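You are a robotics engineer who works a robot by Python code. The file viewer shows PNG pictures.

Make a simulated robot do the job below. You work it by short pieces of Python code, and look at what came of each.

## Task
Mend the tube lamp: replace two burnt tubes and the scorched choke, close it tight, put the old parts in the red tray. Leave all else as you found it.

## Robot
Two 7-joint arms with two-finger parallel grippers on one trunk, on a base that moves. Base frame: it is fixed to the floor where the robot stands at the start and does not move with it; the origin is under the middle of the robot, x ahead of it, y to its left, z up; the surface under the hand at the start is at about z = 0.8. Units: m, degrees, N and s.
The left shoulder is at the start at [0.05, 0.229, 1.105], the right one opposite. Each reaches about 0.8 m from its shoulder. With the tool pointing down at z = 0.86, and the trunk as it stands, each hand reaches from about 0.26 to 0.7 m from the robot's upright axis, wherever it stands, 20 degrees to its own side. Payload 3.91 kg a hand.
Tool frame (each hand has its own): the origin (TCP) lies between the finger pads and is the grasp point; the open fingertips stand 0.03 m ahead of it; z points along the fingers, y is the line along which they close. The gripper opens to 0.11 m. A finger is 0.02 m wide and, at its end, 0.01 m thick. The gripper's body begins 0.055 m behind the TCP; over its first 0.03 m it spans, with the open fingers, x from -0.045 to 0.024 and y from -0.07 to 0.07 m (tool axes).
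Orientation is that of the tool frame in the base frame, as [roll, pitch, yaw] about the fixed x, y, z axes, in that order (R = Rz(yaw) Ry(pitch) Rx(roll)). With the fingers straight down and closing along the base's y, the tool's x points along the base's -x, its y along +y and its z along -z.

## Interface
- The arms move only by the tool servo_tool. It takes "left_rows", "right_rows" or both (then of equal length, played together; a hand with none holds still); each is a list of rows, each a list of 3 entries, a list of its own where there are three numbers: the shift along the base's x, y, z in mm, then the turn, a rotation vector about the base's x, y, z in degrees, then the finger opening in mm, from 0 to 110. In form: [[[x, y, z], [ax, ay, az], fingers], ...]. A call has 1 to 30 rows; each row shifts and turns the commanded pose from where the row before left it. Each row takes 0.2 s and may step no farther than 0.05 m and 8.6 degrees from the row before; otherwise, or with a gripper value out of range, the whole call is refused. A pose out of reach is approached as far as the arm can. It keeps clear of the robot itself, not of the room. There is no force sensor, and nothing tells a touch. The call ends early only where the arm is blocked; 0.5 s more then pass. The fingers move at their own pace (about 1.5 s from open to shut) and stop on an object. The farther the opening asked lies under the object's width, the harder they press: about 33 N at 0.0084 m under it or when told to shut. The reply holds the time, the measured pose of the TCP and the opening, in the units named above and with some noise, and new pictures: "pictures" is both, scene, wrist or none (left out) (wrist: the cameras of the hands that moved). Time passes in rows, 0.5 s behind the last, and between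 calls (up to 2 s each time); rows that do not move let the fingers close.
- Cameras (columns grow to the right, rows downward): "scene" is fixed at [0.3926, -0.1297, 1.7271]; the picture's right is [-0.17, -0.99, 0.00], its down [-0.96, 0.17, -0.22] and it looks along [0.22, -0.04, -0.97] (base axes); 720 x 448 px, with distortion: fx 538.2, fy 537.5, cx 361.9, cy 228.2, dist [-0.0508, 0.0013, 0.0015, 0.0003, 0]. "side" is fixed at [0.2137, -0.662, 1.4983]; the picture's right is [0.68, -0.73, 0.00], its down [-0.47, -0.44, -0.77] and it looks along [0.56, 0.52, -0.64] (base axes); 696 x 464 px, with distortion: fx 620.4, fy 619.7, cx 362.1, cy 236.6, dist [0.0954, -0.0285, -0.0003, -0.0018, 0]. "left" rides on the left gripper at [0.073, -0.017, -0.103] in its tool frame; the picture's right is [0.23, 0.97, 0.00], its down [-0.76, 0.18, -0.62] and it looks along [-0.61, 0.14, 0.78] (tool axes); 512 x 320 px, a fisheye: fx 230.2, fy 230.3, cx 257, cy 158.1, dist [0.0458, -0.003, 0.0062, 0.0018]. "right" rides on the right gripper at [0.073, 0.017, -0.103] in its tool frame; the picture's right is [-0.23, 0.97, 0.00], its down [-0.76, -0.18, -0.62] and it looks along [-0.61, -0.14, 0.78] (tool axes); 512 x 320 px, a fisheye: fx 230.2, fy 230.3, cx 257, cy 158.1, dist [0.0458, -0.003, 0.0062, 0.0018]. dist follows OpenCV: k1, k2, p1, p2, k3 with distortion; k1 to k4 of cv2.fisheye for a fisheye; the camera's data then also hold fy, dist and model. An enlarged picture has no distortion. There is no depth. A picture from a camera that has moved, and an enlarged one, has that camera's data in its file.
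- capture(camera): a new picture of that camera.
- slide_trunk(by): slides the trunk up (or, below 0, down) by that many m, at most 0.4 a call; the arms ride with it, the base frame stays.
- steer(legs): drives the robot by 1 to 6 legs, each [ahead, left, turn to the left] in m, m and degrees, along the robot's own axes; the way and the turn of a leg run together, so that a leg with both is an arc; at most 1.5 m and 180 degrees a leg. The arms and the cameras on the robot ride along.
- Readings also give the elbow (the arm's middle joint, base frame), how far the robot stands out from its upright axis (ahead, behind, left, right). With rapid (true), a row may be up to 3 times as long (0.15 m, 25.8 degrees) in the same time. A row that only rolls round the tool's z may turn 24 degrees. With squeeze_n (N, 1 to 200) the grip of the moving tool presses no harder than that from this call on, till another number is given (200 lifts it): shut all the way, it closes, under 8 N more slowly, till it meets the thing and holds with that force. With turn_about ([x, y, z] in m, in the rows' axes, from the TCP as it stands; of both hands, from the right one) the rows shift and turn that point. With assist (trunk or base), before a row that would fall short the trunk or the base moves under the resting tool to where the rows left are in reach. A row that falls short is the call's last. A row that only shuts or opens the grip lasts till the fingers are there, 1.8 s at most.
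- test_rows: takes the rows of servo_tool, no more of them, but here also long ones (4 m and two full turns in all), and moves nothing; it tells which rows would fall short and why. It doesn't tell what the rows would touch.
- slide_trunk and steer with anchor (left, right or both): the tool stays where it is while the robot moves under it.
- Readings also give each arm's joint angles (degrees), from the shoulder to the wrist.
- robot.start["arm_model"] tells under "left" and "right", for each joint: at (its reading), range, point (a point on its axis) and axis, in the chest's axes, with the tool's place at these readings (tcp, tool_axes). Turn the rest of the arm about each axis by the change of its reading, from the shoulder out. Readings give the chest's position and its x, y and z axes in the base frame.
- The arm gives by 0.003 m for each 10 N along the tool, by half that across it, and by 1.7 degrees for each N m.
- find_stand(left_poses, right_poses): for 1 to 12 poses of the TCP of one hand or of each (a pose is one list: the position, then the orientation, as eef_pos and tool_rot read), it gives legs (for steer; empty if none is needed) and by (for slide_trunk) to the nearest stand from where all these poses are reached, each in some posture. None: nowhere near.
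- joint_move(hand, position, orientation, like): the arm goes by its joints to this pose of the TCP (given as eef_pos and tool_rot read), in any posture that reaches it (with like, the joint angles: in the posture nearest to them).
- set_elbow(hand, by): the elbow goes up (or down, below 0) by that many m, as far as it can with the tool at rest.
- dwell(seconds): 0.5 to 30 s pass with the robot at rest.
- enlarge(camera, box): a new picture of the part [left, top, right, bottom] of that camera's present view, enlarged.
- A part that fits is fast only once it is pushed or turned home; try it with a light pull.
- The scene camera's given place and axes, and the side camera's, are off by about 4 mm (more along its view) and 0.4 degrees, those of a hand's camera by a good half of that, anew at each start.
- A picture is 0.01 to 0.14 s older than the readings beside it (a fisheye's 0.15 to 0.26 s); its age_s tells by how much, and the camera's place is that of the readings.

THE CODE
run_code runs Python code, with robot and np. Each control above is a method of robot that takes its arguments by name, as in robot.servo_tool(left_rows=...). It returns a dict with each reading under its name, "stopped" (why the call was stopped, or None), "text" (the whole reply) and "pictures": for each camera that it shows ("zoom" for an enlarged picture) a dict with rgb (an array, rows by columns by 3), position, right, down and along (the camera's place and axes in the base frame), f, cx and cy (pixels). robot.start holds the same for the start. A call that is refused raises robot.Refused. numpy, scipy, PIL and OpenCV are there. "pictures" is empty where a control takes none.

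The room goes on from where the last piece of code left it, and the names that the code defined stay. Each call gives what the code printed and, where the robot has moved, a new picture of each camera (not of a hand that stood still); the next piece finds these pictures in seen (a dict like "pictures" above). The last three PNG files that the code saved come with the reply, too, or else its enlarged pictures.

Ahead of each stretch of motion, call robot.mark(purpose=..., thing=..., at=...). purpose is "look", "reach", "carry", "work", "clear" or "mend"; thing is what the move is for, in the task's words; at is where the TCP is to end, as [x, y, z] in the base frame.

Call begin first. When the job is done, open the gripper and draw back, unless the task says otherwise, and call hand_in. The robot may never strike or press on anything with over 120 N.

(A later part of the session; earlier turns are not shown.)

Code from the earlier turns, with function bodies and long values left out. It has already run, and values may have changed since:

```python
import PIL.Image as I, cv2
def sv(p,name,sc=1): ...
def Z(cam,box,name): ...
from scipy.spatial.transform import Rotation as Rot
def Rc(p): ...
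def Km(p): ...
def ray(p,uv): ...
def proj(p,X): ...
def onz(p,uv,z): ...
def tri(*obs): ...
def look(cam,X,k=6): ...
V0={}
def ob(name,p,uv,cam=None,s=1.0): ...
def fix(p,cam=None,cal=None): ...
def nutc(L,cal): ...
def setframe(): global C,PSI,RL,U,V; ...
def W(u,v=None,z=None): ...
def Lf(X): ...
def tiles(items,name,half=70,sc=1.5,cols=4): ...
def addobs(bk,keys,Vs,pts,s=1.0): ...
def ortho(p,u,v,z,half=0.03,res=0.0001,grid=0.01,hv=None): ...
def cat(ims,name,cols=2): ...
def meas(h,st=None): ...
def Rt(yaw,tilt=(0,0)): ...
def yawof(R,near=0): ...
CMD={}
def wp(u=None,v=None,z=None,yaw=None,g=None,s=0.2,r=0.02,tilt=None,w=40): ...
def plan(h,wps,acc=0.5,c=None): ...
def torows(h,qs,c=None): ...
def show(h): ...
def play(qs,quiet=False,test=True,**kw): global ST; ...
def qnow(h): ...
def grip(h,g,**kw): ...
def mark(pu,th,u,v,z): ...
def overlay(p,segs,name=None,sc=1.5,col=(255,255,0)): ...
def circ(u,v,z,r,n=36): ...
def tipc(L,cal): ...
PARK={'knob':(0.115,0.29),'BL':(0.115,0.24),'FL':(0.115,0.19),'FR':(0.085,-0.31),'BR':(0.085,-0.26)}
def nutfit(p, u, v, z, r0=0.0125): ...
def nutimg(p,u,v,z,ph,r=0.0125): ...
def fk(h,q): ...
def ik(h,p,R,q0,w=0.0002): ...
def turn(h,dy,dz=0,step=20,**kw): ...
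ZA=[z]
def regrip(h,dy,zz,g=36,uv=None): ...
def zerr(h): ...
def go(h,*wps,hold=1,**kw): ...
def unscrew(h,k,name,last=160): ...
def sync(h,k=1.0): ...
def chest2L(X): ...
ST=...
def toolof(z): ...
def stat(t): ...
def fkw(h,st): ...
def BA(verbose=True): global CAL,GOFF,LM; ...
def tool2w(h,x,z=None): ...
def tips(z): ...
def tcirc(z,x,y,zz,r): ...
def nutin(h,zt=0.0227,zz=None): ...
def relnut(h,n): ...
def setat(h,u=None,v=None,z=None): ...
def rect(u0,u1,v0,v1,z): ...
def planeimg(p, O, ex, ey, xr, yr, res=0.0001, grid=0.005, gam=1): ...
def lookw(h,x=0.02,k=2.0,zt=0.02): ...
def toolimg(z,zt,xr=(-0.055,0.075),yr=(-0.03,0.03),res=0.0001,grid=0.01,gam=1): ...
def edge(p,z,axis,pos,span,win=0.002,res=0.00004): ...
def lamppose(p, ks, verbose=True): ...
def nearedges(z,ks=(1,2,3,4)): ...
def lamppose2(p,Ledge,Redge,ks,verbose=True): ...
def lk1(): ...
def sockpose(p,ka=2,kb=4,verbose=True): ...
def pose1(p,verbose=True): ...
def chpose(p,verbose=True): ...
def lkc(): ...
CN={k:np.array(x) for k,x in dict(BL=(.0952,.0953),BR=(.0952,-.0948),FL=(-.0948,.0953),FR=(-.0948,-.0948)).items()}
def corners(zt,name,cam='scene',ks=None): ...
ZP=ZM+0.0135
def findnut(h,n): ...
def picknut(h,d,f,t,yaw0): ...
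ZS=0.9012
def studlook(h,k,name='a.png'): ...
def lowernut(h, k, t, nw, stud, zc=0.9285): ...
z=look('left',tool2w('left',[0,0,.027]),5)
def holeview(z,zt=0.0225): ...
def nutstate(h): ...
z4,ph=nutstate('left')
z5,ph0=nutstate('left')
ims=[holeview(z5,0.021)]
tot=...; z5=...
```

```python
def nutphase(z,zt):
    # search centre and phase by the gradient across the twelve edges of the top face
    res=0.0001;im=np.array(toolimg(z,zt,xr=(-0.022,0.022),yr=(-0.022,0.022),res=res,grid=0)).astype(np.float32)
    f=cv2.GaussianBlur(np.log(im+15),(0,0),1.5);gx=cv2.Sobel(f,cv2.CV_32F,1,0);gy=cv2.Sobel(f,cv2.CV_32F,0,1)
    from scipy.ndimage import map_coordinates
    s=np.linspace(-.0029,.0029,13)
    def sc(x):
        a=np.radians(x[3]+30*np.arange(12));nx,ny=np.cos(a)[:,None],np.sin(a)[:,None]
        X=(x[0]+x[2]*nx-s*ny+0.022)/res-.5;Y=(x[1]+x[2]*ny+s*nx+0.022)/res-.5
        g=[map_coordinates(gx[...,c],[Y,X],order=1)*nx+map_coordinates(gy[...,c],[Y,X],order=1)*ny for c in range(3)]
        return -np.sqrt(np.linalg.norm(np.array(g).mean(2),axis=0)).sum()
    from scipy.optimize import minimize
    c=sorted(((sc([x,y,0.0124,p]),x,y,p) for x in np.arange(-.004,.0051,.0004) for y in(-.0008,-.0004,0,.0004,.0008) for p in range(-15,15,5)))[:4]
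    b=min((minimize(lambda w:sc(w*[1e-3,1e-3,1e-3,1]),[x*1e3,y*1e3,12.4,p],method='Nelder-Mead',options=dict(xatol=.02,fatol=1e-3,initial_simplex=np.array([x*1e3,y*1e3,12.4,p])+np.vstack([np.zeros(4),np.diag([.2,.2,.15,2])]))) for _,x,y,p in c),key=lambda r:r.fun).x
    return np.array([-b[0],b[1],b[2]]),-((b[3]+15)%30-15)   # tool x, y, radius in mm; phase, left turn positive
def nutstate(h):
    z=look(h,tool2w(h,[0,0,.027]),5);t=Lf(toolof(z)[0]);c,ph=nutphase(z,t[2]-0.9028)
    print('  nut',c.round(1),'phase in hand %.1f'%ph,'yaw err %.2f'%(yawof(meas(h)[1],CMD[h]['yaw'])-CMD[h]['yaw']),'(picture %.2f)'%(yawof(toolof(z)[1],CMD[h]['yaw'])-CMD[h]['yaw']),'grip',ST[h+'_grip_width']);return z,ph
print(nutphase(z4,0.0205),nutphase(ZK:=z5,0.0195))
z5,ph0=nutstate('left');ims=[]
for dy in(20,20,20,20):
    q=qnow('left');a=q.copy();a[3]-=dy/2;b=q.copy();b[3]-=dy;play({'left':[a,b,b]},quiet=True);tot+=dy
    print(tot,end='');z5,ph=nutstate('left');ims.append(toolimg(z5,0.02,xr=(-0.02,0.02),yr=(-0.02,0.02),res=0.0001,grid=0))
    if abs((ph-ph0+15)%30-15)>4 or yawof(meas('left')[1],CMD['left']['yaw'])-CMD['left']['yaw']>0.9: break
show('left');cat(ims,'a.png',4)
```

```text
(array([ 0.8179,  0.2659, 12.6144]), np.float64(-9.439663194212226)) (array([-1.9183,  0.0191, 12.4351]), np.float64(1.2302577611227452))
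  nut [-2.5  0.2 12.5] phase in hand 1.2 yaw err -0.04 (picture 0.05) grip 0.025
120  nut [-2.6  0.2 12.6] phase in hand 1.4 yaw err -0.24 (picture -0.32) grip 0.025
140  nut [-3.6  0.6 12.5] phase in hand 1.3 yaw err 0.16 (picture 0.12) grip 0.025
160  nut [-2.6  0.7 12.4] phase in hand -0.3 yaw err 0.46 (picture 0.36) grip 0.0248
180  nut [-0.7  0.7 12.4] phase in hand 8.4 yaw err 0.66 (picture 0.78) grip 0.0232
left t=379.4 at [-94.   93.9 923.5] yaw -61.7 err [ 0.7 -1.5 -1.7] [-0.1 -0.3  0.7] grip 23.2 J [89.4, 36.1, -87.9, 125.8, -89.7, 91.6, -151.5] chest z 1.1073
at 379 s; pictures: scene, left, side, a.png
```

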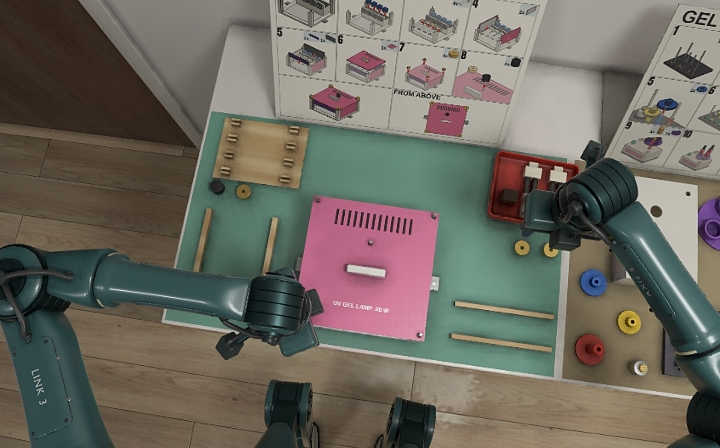

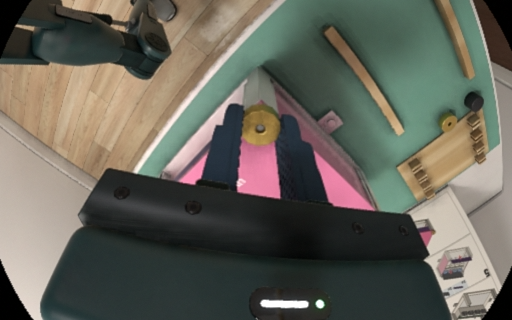

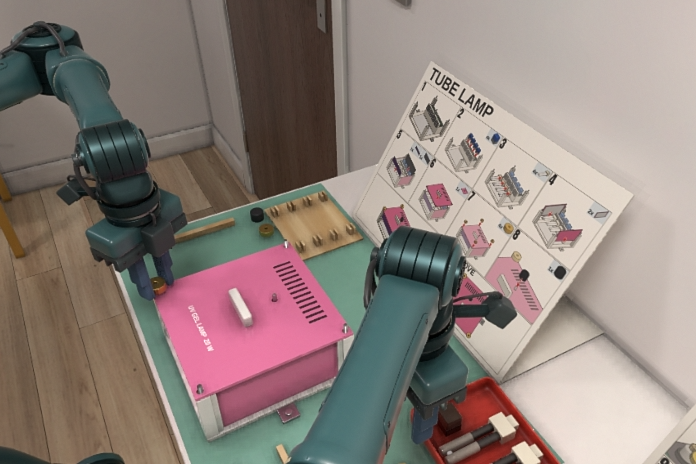

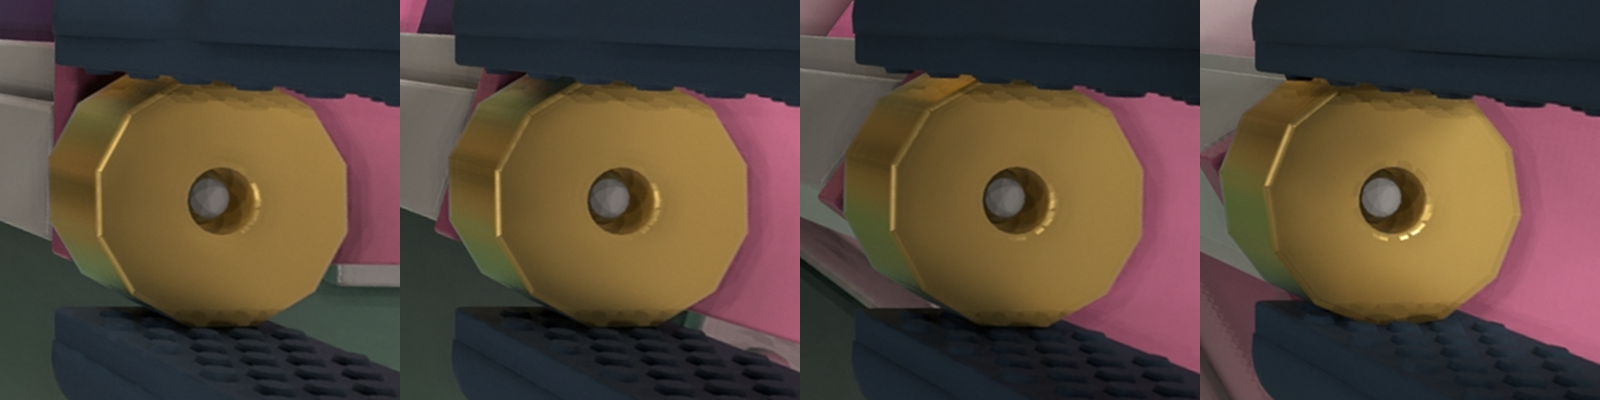

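```python
_np=nutphase
def nutphase(z,zt): c,ph=_np(z,zt); return c,-ph
mark('clear','front-left nut of the lamp',*CN['FL'],0.96)
grip('left',40)
setat('left',z=Lf(CMD['left']['p'])[2]-0.0015)
mark('reach','nut for the back-right stud',*PARK['BR'],0.835)
ql=plan('left',[wp(z=0.965,s=0.12,r=0.015),wp(0.10,0.23,0.95,165,r=0.03,w=85),wp(*PARK['BL'],0.90,180,r=0.01,s=0.12)])
qr=plan('right',[wp(0.084,-0.2605,0.88,s=0.1,r=0.01),wp(z=0.852,s=0.05)])
qr=[qnow('right')]*max(0,len(ql)-len(qr)-2)+qr
play({'left':ql+[ql[-1]],'right':qr+[qr[-1]]*2},rapid=True)
d,f,t,z=findnut('right',dict(u=0.084,v=-0.2605,z=ZP))
a=look('side',W(*CN['FL'],0.895),6);b=look('scene',W(*CN['FL'],0.9),6);print(np.round(nutfit(b,*CN['FL'],0.9026),4))
overlay(a,[circ(*CN['FL'],0.9026,0.013)],'b.png',1.3)
```

```text
left t=380.5 at [-95.7  92.3 923.5] yaw -62.2 err [-1.  -3.1 -1.7] [ 0.1 -0.2  0.2] grip 40.1 J [89.4, 36.0, -88.0, 125.9, -89.7, 91.6, -151.8] chest z 1.1072
left t=384.8 at [115.3 237.  898.9] yaw 180.5 err [ 0.3 -3.  -1.1] [0.1 0.1 0.5] grip 40.1 J [89.3, 40.4, -93.0, 79.7, -89.9, 86.7, 40.2] chest z 1.1109
right t=384.8 at [  84.6 -260.   851.3] yaw -180.0 err [ 0.6  0.5 -0.7] [ 0.   0.1 -0. ] grip 39.8 J [81.9, 45.5, -90.4, 86.0, -95.2, 83.6, 40.3] chest z 1.1109
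nut [ 0.0837 -0.2609  0.0125  7.3394] minus tool [-1.3 -0.6] tool [ 0.085  -0.2603  0.8502]
[-0.0948  0.0955  0.0125 20.6055]
at 385 s; pictures: scene, right, left, side, a.png, b.png
```

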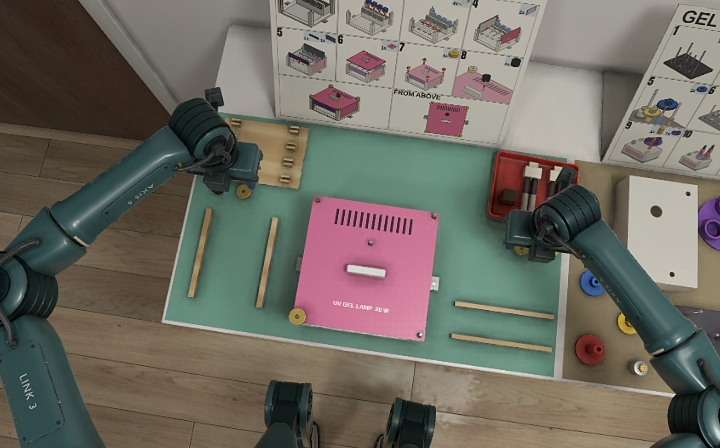

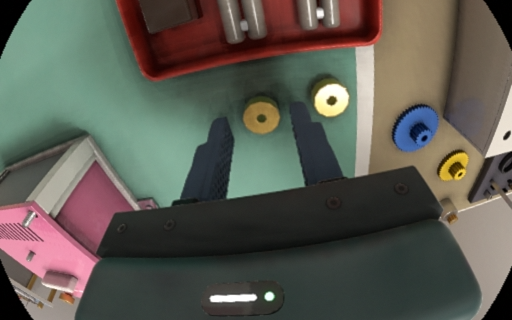

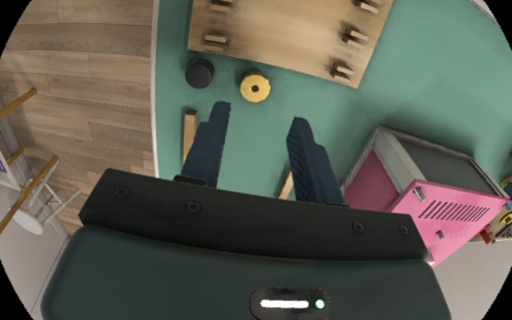

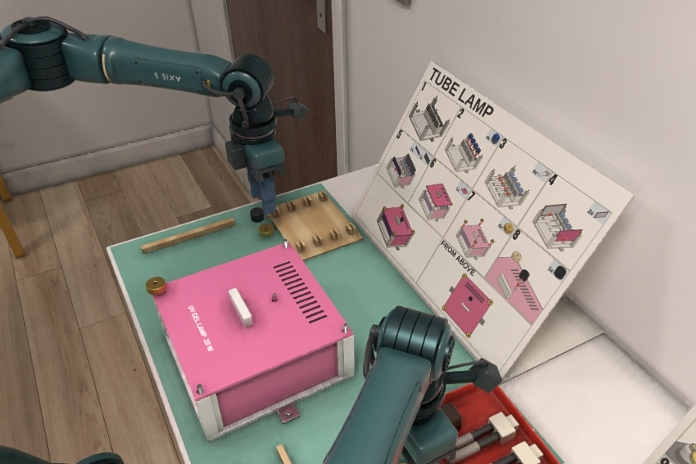

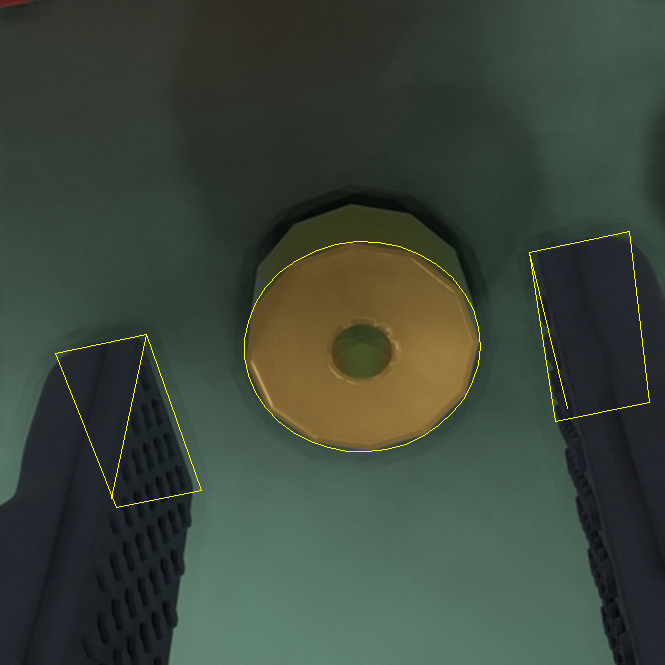

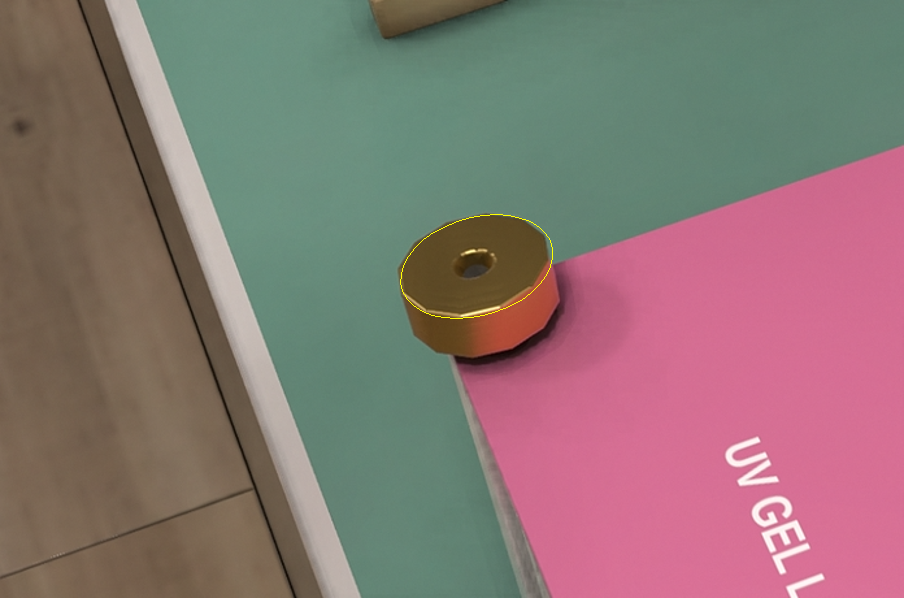

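```python
picknut('right',d,f,t,-175)
mark('carry','nut to the back-right stud',*CN['BR'],0.93)
go('right',wp(z=0.91,s=0.12,r=0.02),wp(0.09,-0.21,0.972,-90,r=0.02,w=80),wp(*CN['BR'],0.972,42,r=0.004,w=80),wp(z=0.968,s=0.02),hold=2,rapid=True)
def studlook(h,k,name='a.png'):
    z=look(h,tool2w(h,[0.0,0,0.04]),5);t=Lf(toolof(z)[0]);c,ph=nutphase(z,0.0225);tn=np.array([c[0]/1000,c[1]/1000,0.0225])
    nw=Lf(tool2w(h,tn,z));print('tool',t,'nut in hand',c.round(2),'ph',round(ph,1),'nut axis',nw[:2])
    im=ortho(z,*CN[k],ZS,half=0.012,res=0.00004,grid=0.002);cat([im,overlay(z,[tcirc(z,tn[0],tn[1],0.0225,0.013)],sc=600/512)],name)
    return z,t,nw
z,t,nw=studlook('right','BR')
```

```text
right t=386.1 at [  81.9 -261.7  836.1] yaw -172.9 err [-1.8 -0.8  1.1] [-0.  -0.  -0.3] grip 36.2 J [80.3, 45.6, -91.0, 85.9, -96.2, 81.7, 33.3] chest z 1.1109
right t=386.9 at [  82.  -261.9  836.2] yaw -172.5 err [-1.6 -1.   1.2] [-0.   0.1  0.1] grip 23.8 J [80.3, 45.6, -91.0, 85.8, -96.2, 81.7, 32.8] chest z 1.1109
right t=391.4 at [ 94.6 -95.2 969.4] yaw 42.2 err [-0.6 -0.4  1.4] [-0.1 -0.1  0.2] grip 23.8 J [91.8, 22.5, -83.8, 79.0, -89.8, 97.0, -166.0] chest z 1.1091
tool [ 0.0936 -0.0944  0.9678] nut in hand [ 0.35 -0.3  12.5 ] ph 0.1 nut axis [ 0.0936 -0.0949]
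at 391 s; pictures: scene, right, side, a.png
```

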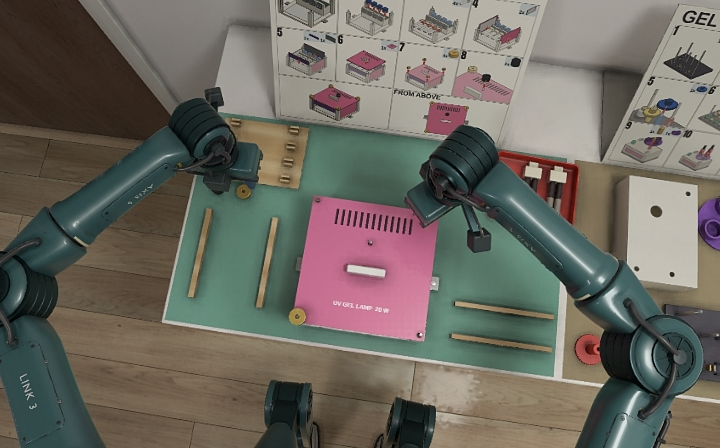

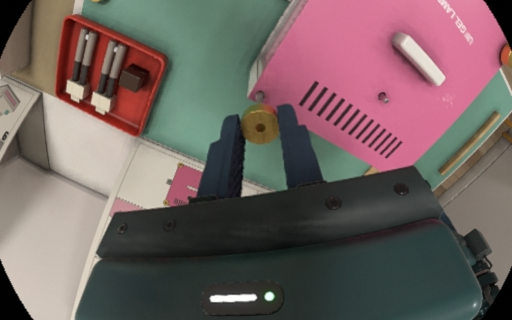

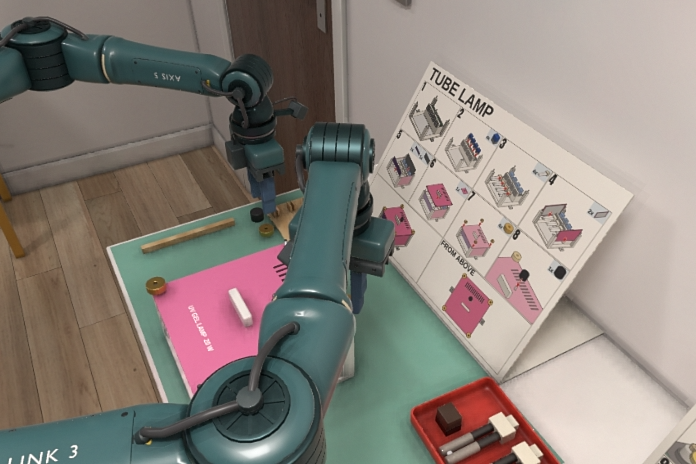

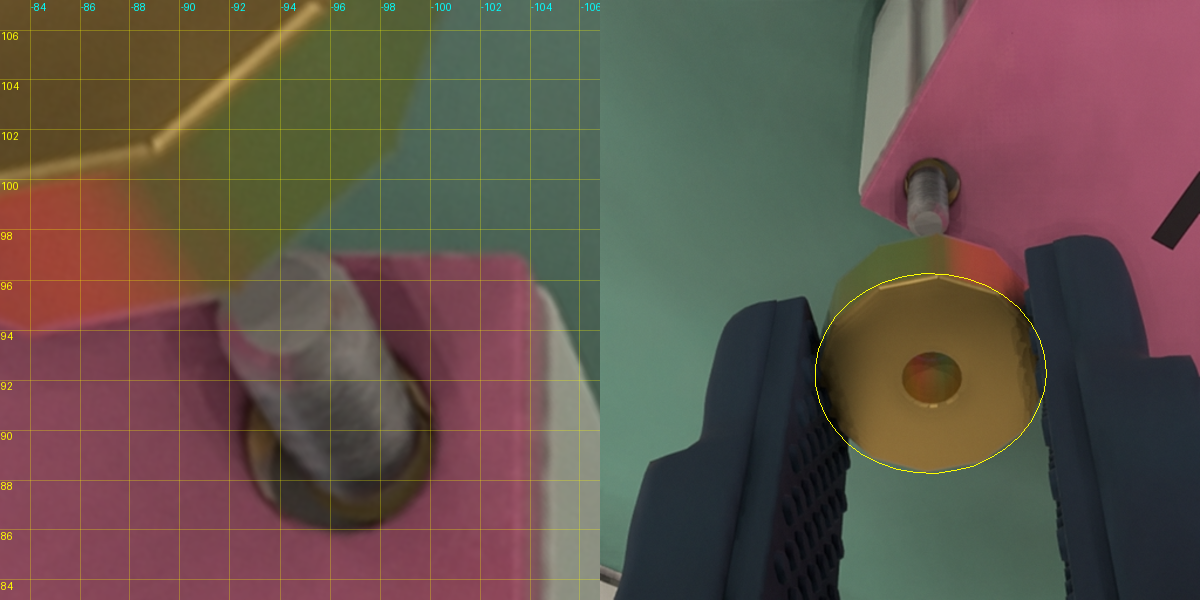

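```python
def startnut(h,k,name,t,nw,stud):
    z=lowernut(h,k,t,nw,stud,0.9275)
    zz=(Lf(toolof(z)[0])[2]+Lf(meas(h)[0])[2])/2
    assert zz<0.9335,zz
    mark('work',name,*CN[k],0.924)
    turn(h,-330,-0.0015,step=23)
    z2=look(h,tool2w(h,[0,0,.027]),5);print('picture tool',Lf(toolof(z2)[0]))
    cat([holeview(z),holeview(z2)],'b.png')
startnut('right','BR','back-right nut of the lamp',t,nw,(0.0951,-0.0941))
```

```text
right t=394.1 at [ 94.2 -95.5 929.5] yaw 41.9 err [-1.  -1.2  2. ] [-0.1 -0.1 -0.1] grip 23.3 J [88.3, 22.6, -85.6, 79.1, -92.5, 93.3, -166.0] chest z 1.1091
picture tool [ 0.0953 -0.0946  0.9287]
right t=397.7 at [ 94.5 -95.1 928.5] yaw -288.1 err [-0.7 -0.8  2.5] [ 0.  -0.2 -0.1] grip 23.3 J [86.5, 22.4, -82.7, 79.0, -94.4, 95.1, 163.8] chest z 1.1083
picture tool [ 0.0958 -0.0951  0.9284]
at 398 s; pictures: scene, right, side, a.png, b.png
```

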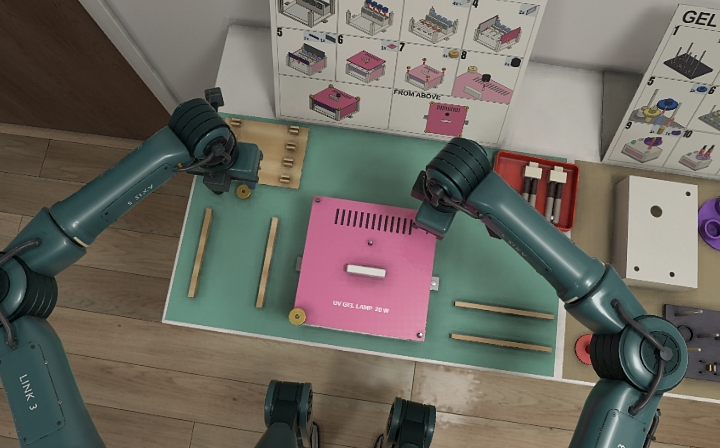

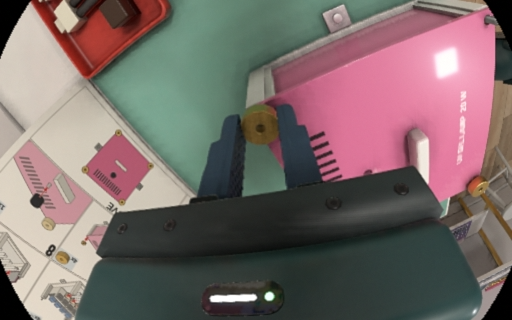

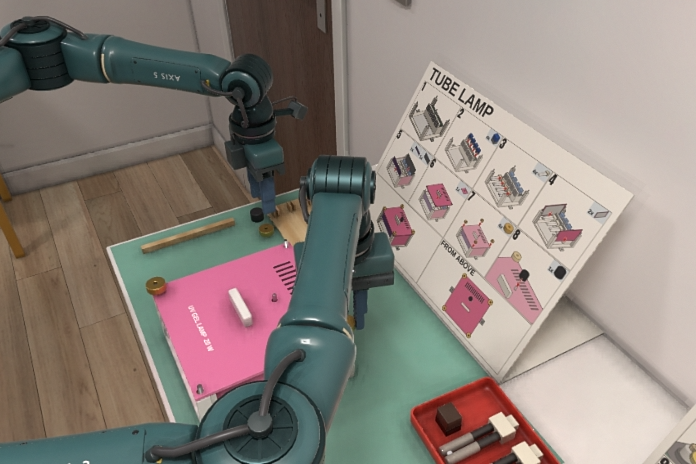

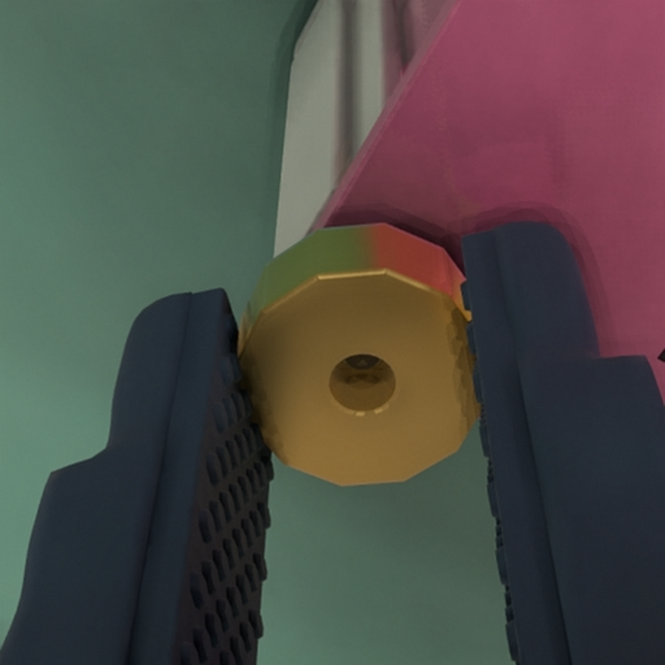

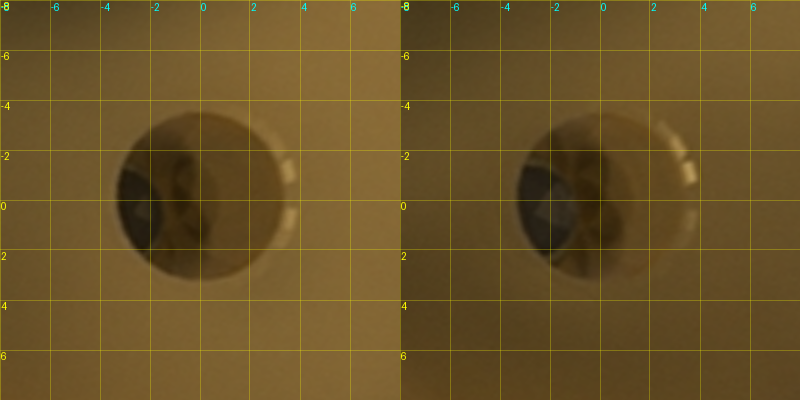

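```python
def rundown(h,k):
    for zz in(0.9275,0.9265,0.9255):
        regrip(h,330,zz)
        e=Lf(meas(h)[0])-Lf(CMD[h]['p']);CMD[h]['p']=CMD[h]['p']+np.array([0,0,0.5*e[2]])
        turn(h,-330,-0.0012,step=23)
    z,ph=nutstate(h);ims=[holeview(z,0.021)]
    regrip(h,210+ph,0.925)
    play({h:[qnow(h)]},quiet=True)
    z,ph0=nutstate(h);tot=0
    for dy in(125,20,20,20,20):
        q=qnow(h);N=int(np.ceil(dy/20))+1;fr=np.cumsum(np.r_[0.5,np.ones(N-2),0.5]);fr/=fr[-1]
        qs=[q+np.array([0,0,-dy*x/360*0.0012,-dy*x,0,0,0]) for x in fr];play({h:qs+[qs[-1]]},quiet=True);tot+=dy
        print(tot,end='');z,ph=nutstate(h);ims.append(holeview(z,0.021));s=(ph-ph0+4)%30-4;ph0=ph
        if dy<30 and s>10: print('slid',s);break
    else: print('not yet tight')
    show(h);cat(ims,'a.png',3)
rundown('right','BR')
```

```text
right t=402.8 at [ 95.2 -96.1 928. ] yaw 42.2 err [ 0.  -1.8  0.5] [0.  0.  0.2] grip 24.6 J [88.5, 22.8, -86.0, 79.2, -91.9, 93.0, -166.2] chest z 1.1083
right t=406.5 at [ 94.6 -94.7 925.3] yaw -288.3 err [-0.6 -0.4 -1.3] [-0.3 -0.  -0.3] grip 24.6 J [85.8, 22.4, -82.8, 79.1, -95.1, 94.9, 164.2] chest z 1.1122
right t=411.2 at [ 96.4 -95.2 926.2] yaw 42.0 err [ 1.2 -0.9 -0.3] [ 0.2 -0.2 -0. ] grip 24.3 J [88.2, 22.8, -86.6, 79.3, -92.2, 92.1, -166.1] chest z 1.1122
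right t=414.8 at [ 95.3 -94.1 925.8] yaw -288.2 err [0.1 0.2 0.6] [-0.2  0.2 -0.2] grip 24.3 J [84.8, 22.2, -82.0, 78.9, -95.9, 95.1, 163.8] chest z 1.1155
right t=419.8 at [ 95.6 -95.9 925. ] yaw 42.1 err [ 0.4 -1.6 -0.5] [ 0.2 -0.1  0.1] grip 23.4 J [87.8, 22.9, -86.8, 79.3, -92.3, 91.7, -166.3] chest z 1.1155
right t=423.5 at [ 94.9 -95.2 923.8] yaw -288.1 err [-0.3 -0.8 -0.3] [-0.1  0.1 -0.1] grip 23.4 J [84.8, 22.3, -81.8, 78.9, -95.9, 95.3, 163.7] chest z 1.1134
  nut [-1.5 -0.3 12.3] phase in hand -8.6 yaw err -0.14 (picture -0.16) grip 0.0234
right t=427.0 at [ 94.7 -95.2 924.1] yaw -86.4 err [-0.5 -0.9 -0.9] [ 0.2 -0.1  0.2] grip 25.0 J [87.0, 22.7, -85.3, 79.2, -93.4, 92.9, -37.7] chest z 1.1134
  nut [-0.6 -0.2 12.6] phase in hand -1.0 yaw err 0.17 (picture 0.08) grip 0.0249
125  nut [-0.2  0.  12. ] phase in hand -0.0 yaw err -0.03 (picture -0.10) grip 0.0249
145  nut [ 0.6 -0.7 12.4] phase in hand 6.9 yaw err 0.37 (picture 0.28) grip 0.0247
165  nut [ 0.5 -0.1 12.5] phase in hand -9.7 yaw err 0.27 (picture 0.27) grip 0.0233
slid 13.394674020599087
right t=430.8 at [ 94.1 -94.4 923.6] yaw -251.3 err [-1.1 -0.  -0.9] [ 0.4 -0.2  0.3] grip 23.3 J [85.6, 22.7, -83.1, 79.5, -95.0, 94.0, 127.2] chest z 1.1133
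at 431 s; pictures: scene, right, side, a.png
```

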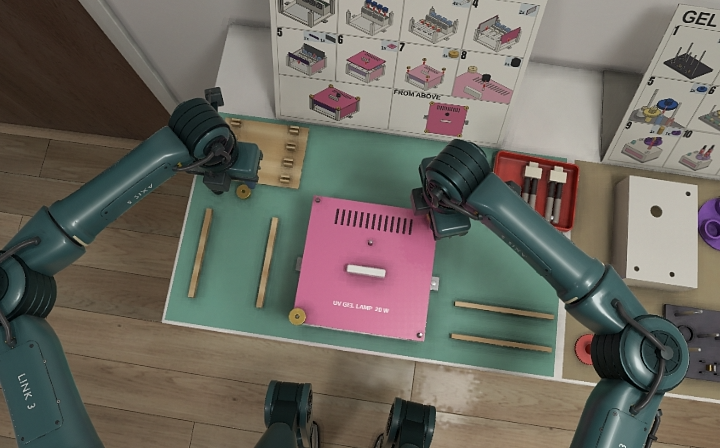

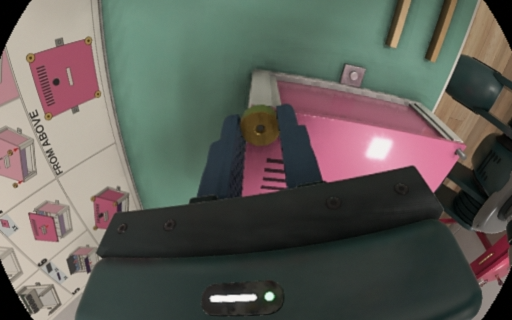

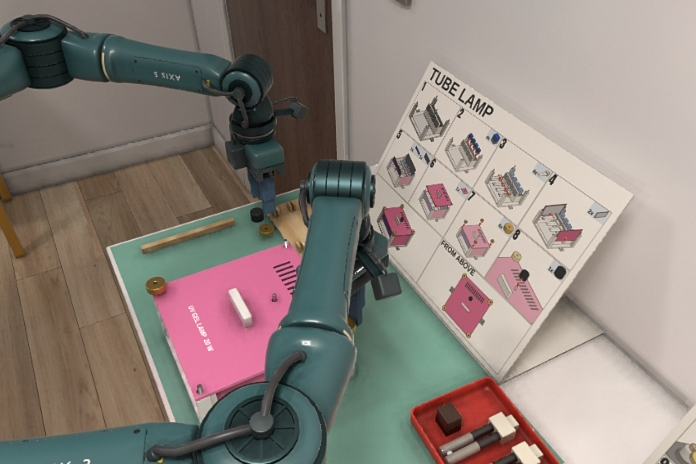

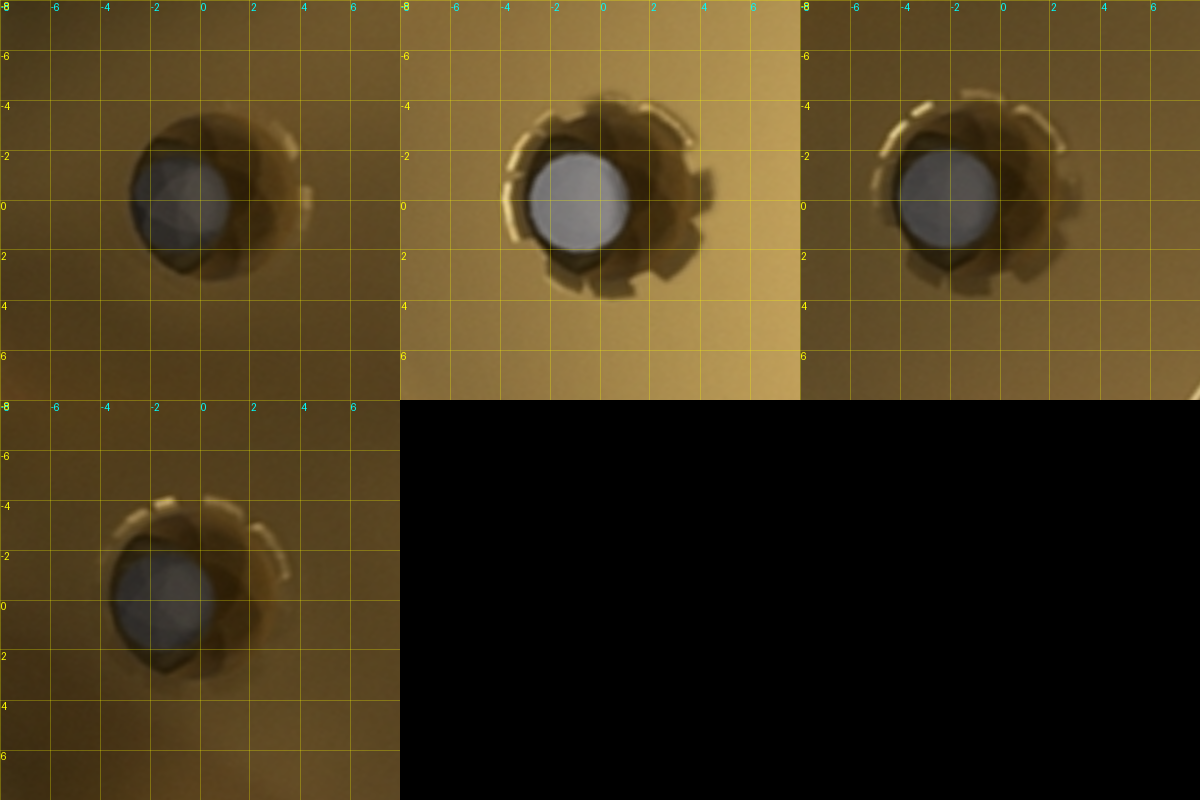

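```python
def snug(h,ph0,n=3,dy=20):
    for i in range(n):
        q=qnow(h);a=q.copy();a[3]-=dy/2;b=q.copy();b[3]-=dy;play({h:[a,b,b]},quiet=True)
        z,ph=nutstate(h);s=(ph-ph0+4)%30-4;ph0=ph;print('   nut advanced %.1f'%(dy-s))
        if dy-s<2.5: break
    return ph0
ph=snug('right',-9.7,2,17)
show('right')
```

```text
nut [-0.2 -0.3 12.5] phase in hand -6.8 yaw err 0.77 (picture 0.68) grip 0.0233
   nut advanced 14.1
  nut [-0.3 -0.2 12.6] phase in hand 9.1 yaw err 0.37 (picture 0.36) grip 0.0247
   nut advanced 1.1
right t=432.9 at [ 94.3 -94.6 923.8] yaw -285.2 err [-0.9 -0.3 -0.7] [-0.  -0.   0.4] grip 24.7 J [85.1, 22.5, -82.3, 79.2, -95.6, 94.8, 161.0] chest z 1.1128
at 433 s; pictures: scene, right, side, 829_zoom.png, 833_zoom.png
```

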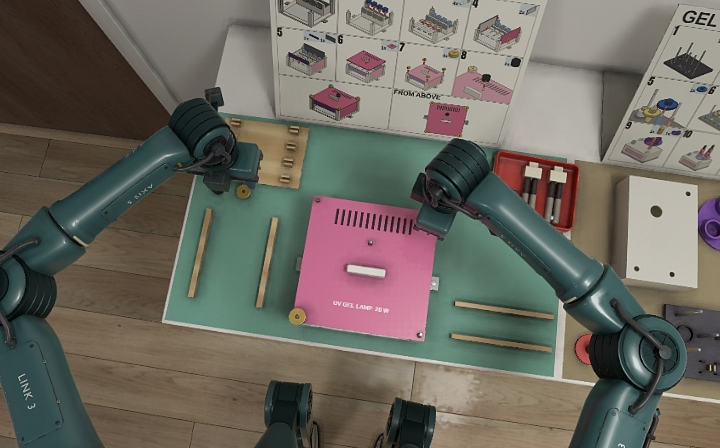

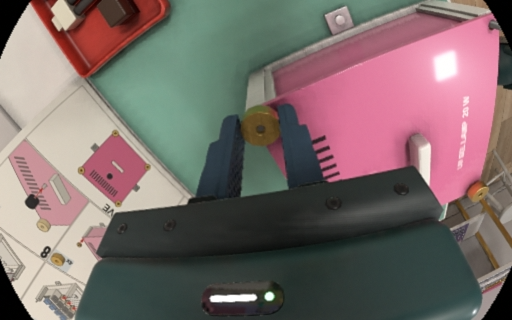

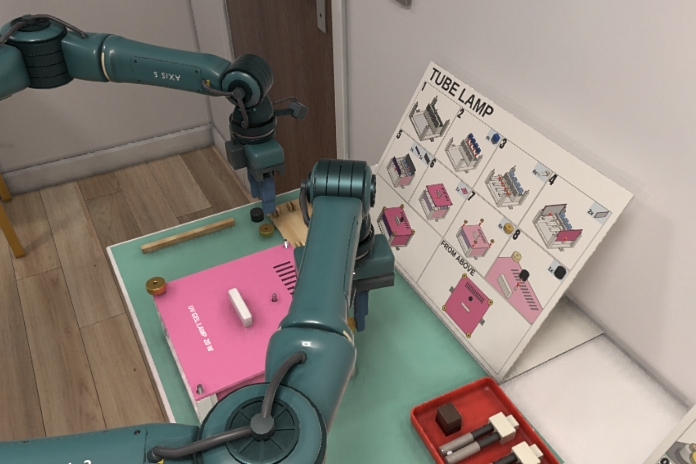

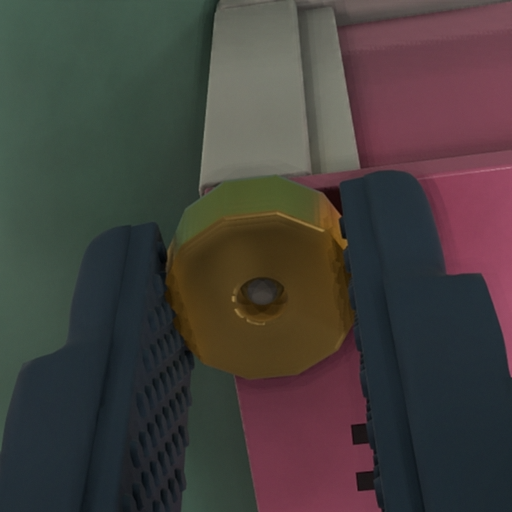

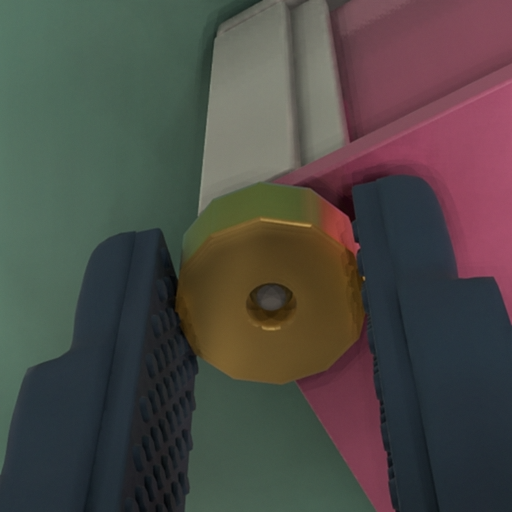

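```python
mark('clear','back-right nut of the lamp',*CN['BR'],0.96)
grip('right',40)
mark('reach','nut for the back-left stud',*PARK['BL'],0.835)
setat('left',v=Lf(CMD['left']['p'])[1]-0.002,z=Lf(CMD['left']['p'])[2]-0.0007)
qr=plan('right',[wp(z=0.965,s=0.12,r=0.015),wp(0.088,-0.29,0.95,-195,r=0.03),wp(0.0855,-0.3118,0.90,-180,r=0.01,s=0.12)])
ql=plan('left',[wp(0.1155,0.2402,0.875,s=0.08,r=0.01),wp(z=0.852,s=0.05)])
ql=[qnow('left')]*max(0,len(qr)-len(ql)-2)+ql
play({'left':ql+[ql[-1]]*2,'right':qr+[qr[-1]]})
d,f,t,z=findnut('left',dict(u=0.1155,v=0.2402,z=ZP))
a=look('side',W(*CN['BR'],0.895),6);b=look('scene',W(*CN['BR'],0.9),6);print(np.round(nutfit(b,*CN['BR'],0.9026),4))
cat([ortho(p,*CN['BR'],0.9026,half=0.02,res=0.0001,grid=0.005) for p in(V0['side','BR'],a)],'b.png')
```

```text
right t=434.0 at [ 95.6 -95.8 925.2] yaw -285.7 err [ 0.4 -1.4  0.7] [ 0.1 -0.1 -0.1] grip 39.9 J [85.1, 22.4, -82.3, 79.2, -95.6, 94.8, 161.5] chest z 1.1128
left t=438.0 at [114.9 239.8 851. ] yaw 180.3 err [-0.6 -0.4 -1. ] [0.1 0.1 0.3] grip 40.1 J [86.0, 40.0, -95.0, 78.6, -91.6, 82.1, 39.5] chest z 1.1036
right t=438.0 at [  86.2 -310.   900.9] yaw -179.9 err [0.7 1.8 0.9] [-0.   0.2  0.1] grip 39.9 J [82.4, 51.1, -81.0, 85.4, -94.9, 92.7, 33.2] chest z 1.1036
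nut [0.114  0.2407 0.0125 6.7457] minus tool [-1.3  0.5] tool [0.1154 0.2402 0.8505]
[ 0.0953 -0.0948  0.0125 23.3475]
at 438 s; pictures: scene, right, left, side, a.png, b.png
```

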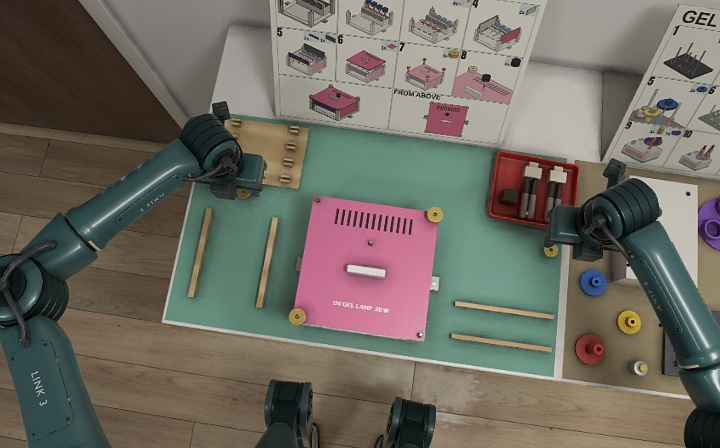

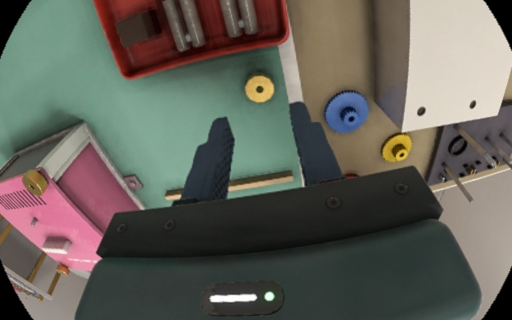

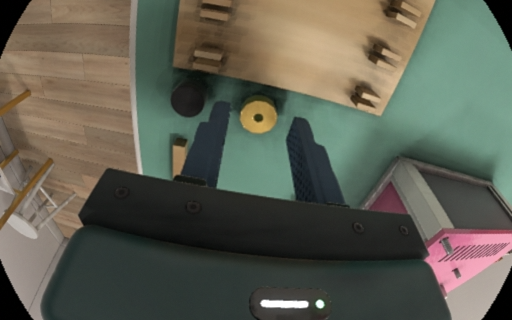

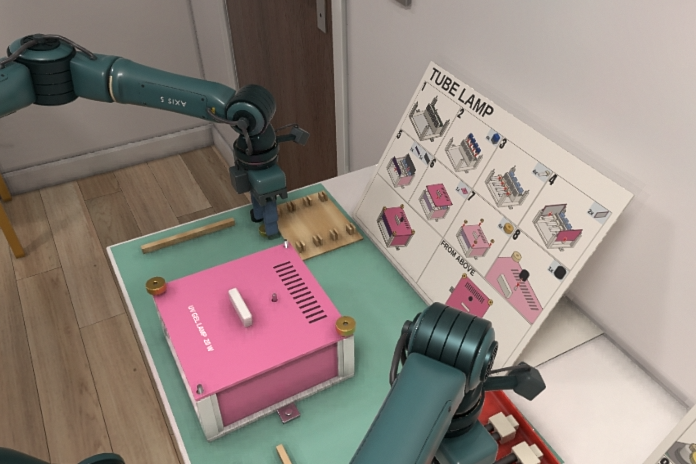

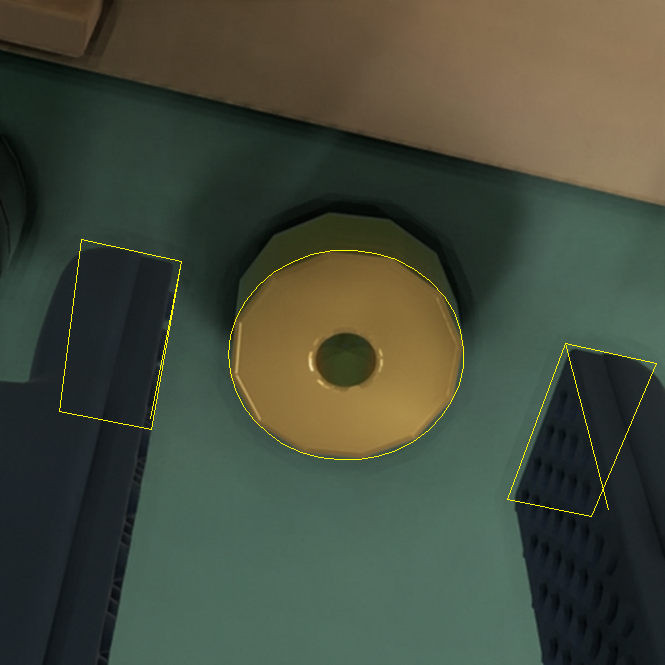

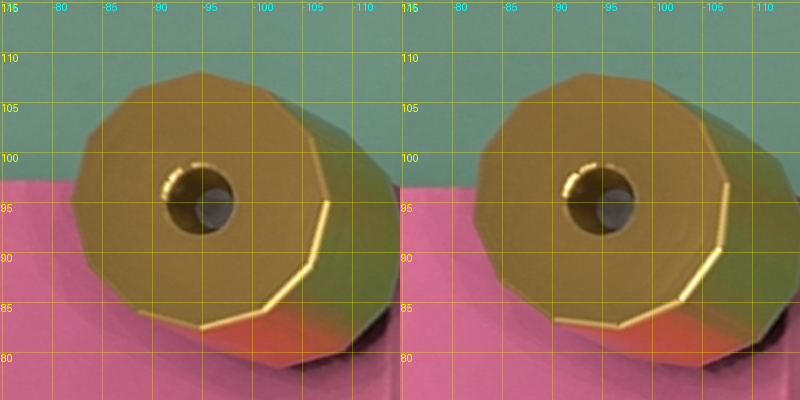

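```python
picknut('left',d,f,t,185)
mark('carry','nut to the back-left stud',*CN['BL'],0.93)
go('left',wp(z=0.91,s=0.12,r=0.02),wp(0.11,0.20,0.972,225,r=0.02),wp(*CN['BL'],0.972,288,r=0.004),wp(z=0.9695,s=0.02),hold=2)
z,t,nw=studlook('left','BL')
```

```text
left t=439.3 at [113.5 240.  837.7] yaw 186.9 err [-0.5 -0.7  2.7] [0.  0.  0.1] grip 36.5 J [84.4, 40.1, -95.3, 78.6, -92.5, 80.5, 46.4] chest z 1.1036
left t=440.1 at [113.5 240.1 837.6] yaw 186.9 err [-0.5 -0.6  2.6] [0.  0.  0.1] grip 24.0 J [84.4, 40.1, -95.3, 78.6, -92.5, 80.5, 46.4] chest z 1.1036
left t=444.2 at [ 94.   94.7 970. ] yaw 288.0 err [-1.2 -0.6  0.5] [-0.2 -0.2 -0. ] grip 24.0 J [98.4, 23.7, -92.2, 79.6, -82.7, 92.4, 164.4] chest z 1.1027
tool [0.0934 0.0943 0.969 ] nut in hand [ 1.39  0.05 12.49] ph -1.6 nut axis [0.093  0.0956]
at 444 s; pictures: scene, left, side, a.png
```

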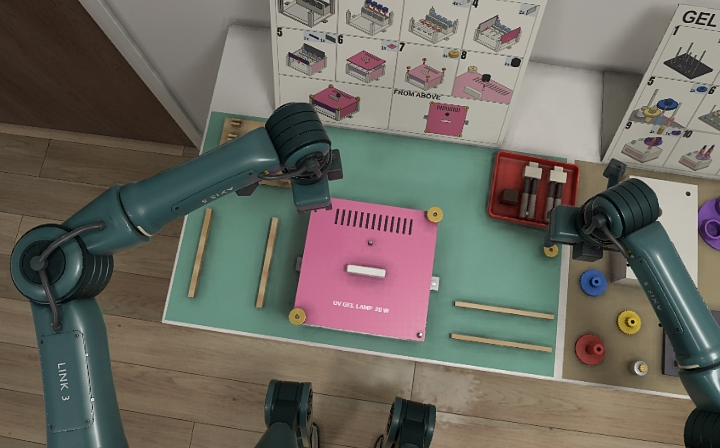

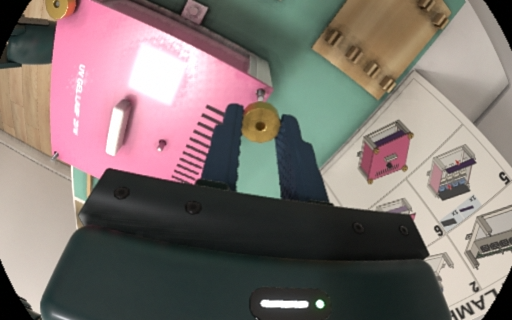

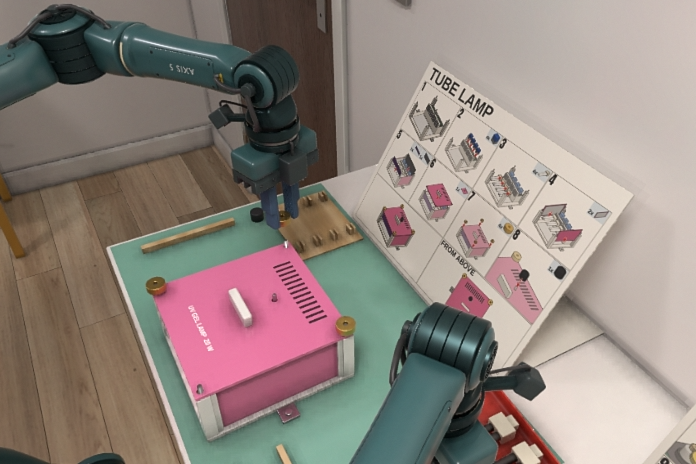

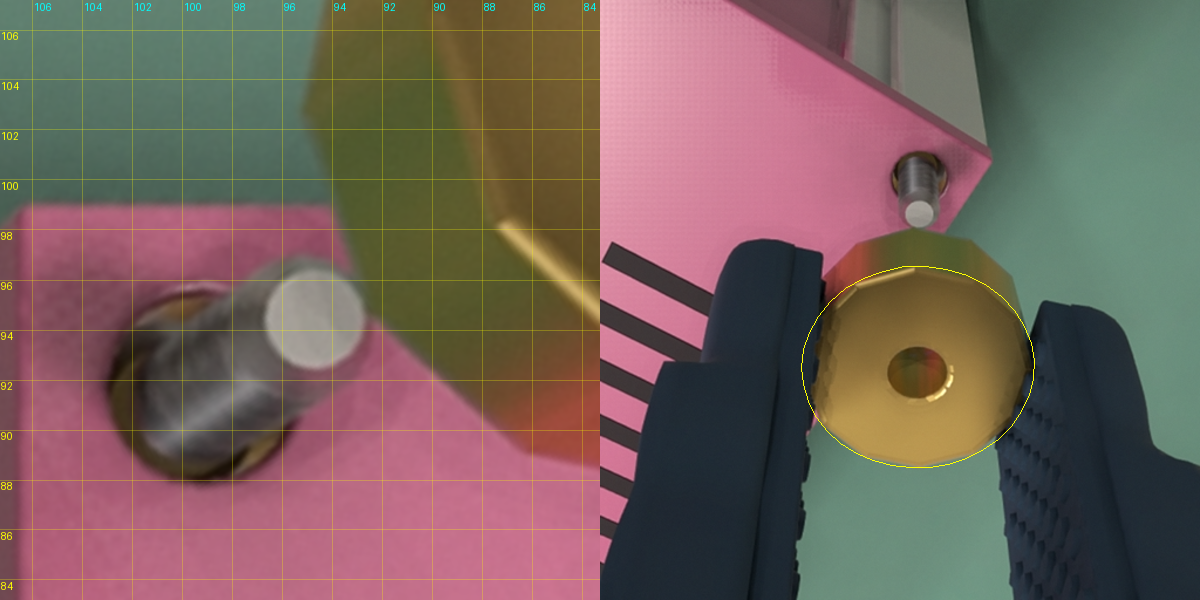

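```python
def startnut(h,k,name,t,nw,stud):
    z=lowernut(h,k,t,nw,stud,0.9275)
    zz=(Lf(toolof(z)[0])[2]+Lf(meas(h)[0])[2])/2
    assert zz<0.9340,zz
    mark('work',name,*CN[k],0.924)
    q=qnow(h);off=q[:2]-CN[k];w=np.r_[0.5,np.ones(14),0.5];qs=[]
    for x in np.cumsum(w)/w.sum():
        a=q.copy();a[3]-=330*x;a[2]-=0.0015*x;a[:2]=CN[k]+Rot.from_euler('z',-330*x,degrees=True).as_matrix()[:2,:2]@off;qs.append(a)
    try: play({h:qs})
    except robot.Refused as e: print(e);turn(h,-330,-0.0015,step=23)
    z2=look(h,tool2w(h,[0,0,.027]),5);print('picture tool',Lf(toolof(z2)[0]))
    cat([holeview(z),holeview(z2)],'b.png')
nw[:2]=(0.0931,0.09525)
startnut('left','BL','back-left nut of the lamp',t,nw,(0.0945,0.0947))
```

```text
left t=446.9 at [ 95.9  94.1 930.5] yaw 288.1 err [ 0.5 -0.2  3. ] [-0.   0.1  0.1] grip 23.1 J [94.8, 23.6, -94.0, 79.7, -85.2, 88.8, 164.5] chest z 1.1027
picture tool [0.096  0.0944 0.9288]
left t=450.5 at [ 96.1  93.3 929.1] yaw -41.5 err [ 0.1 -1.3  3.1] [-0.2 -0.4  0.5] grip 23.1 J [90.6, 23.9, -88.7, 80.0, -89.9, 91.4, -165.0] chest z 1.1068
picture tool [0.0961 0.0948 0.9292]
at 451 s; pictures: scene, left, side, a.png, b.png
```

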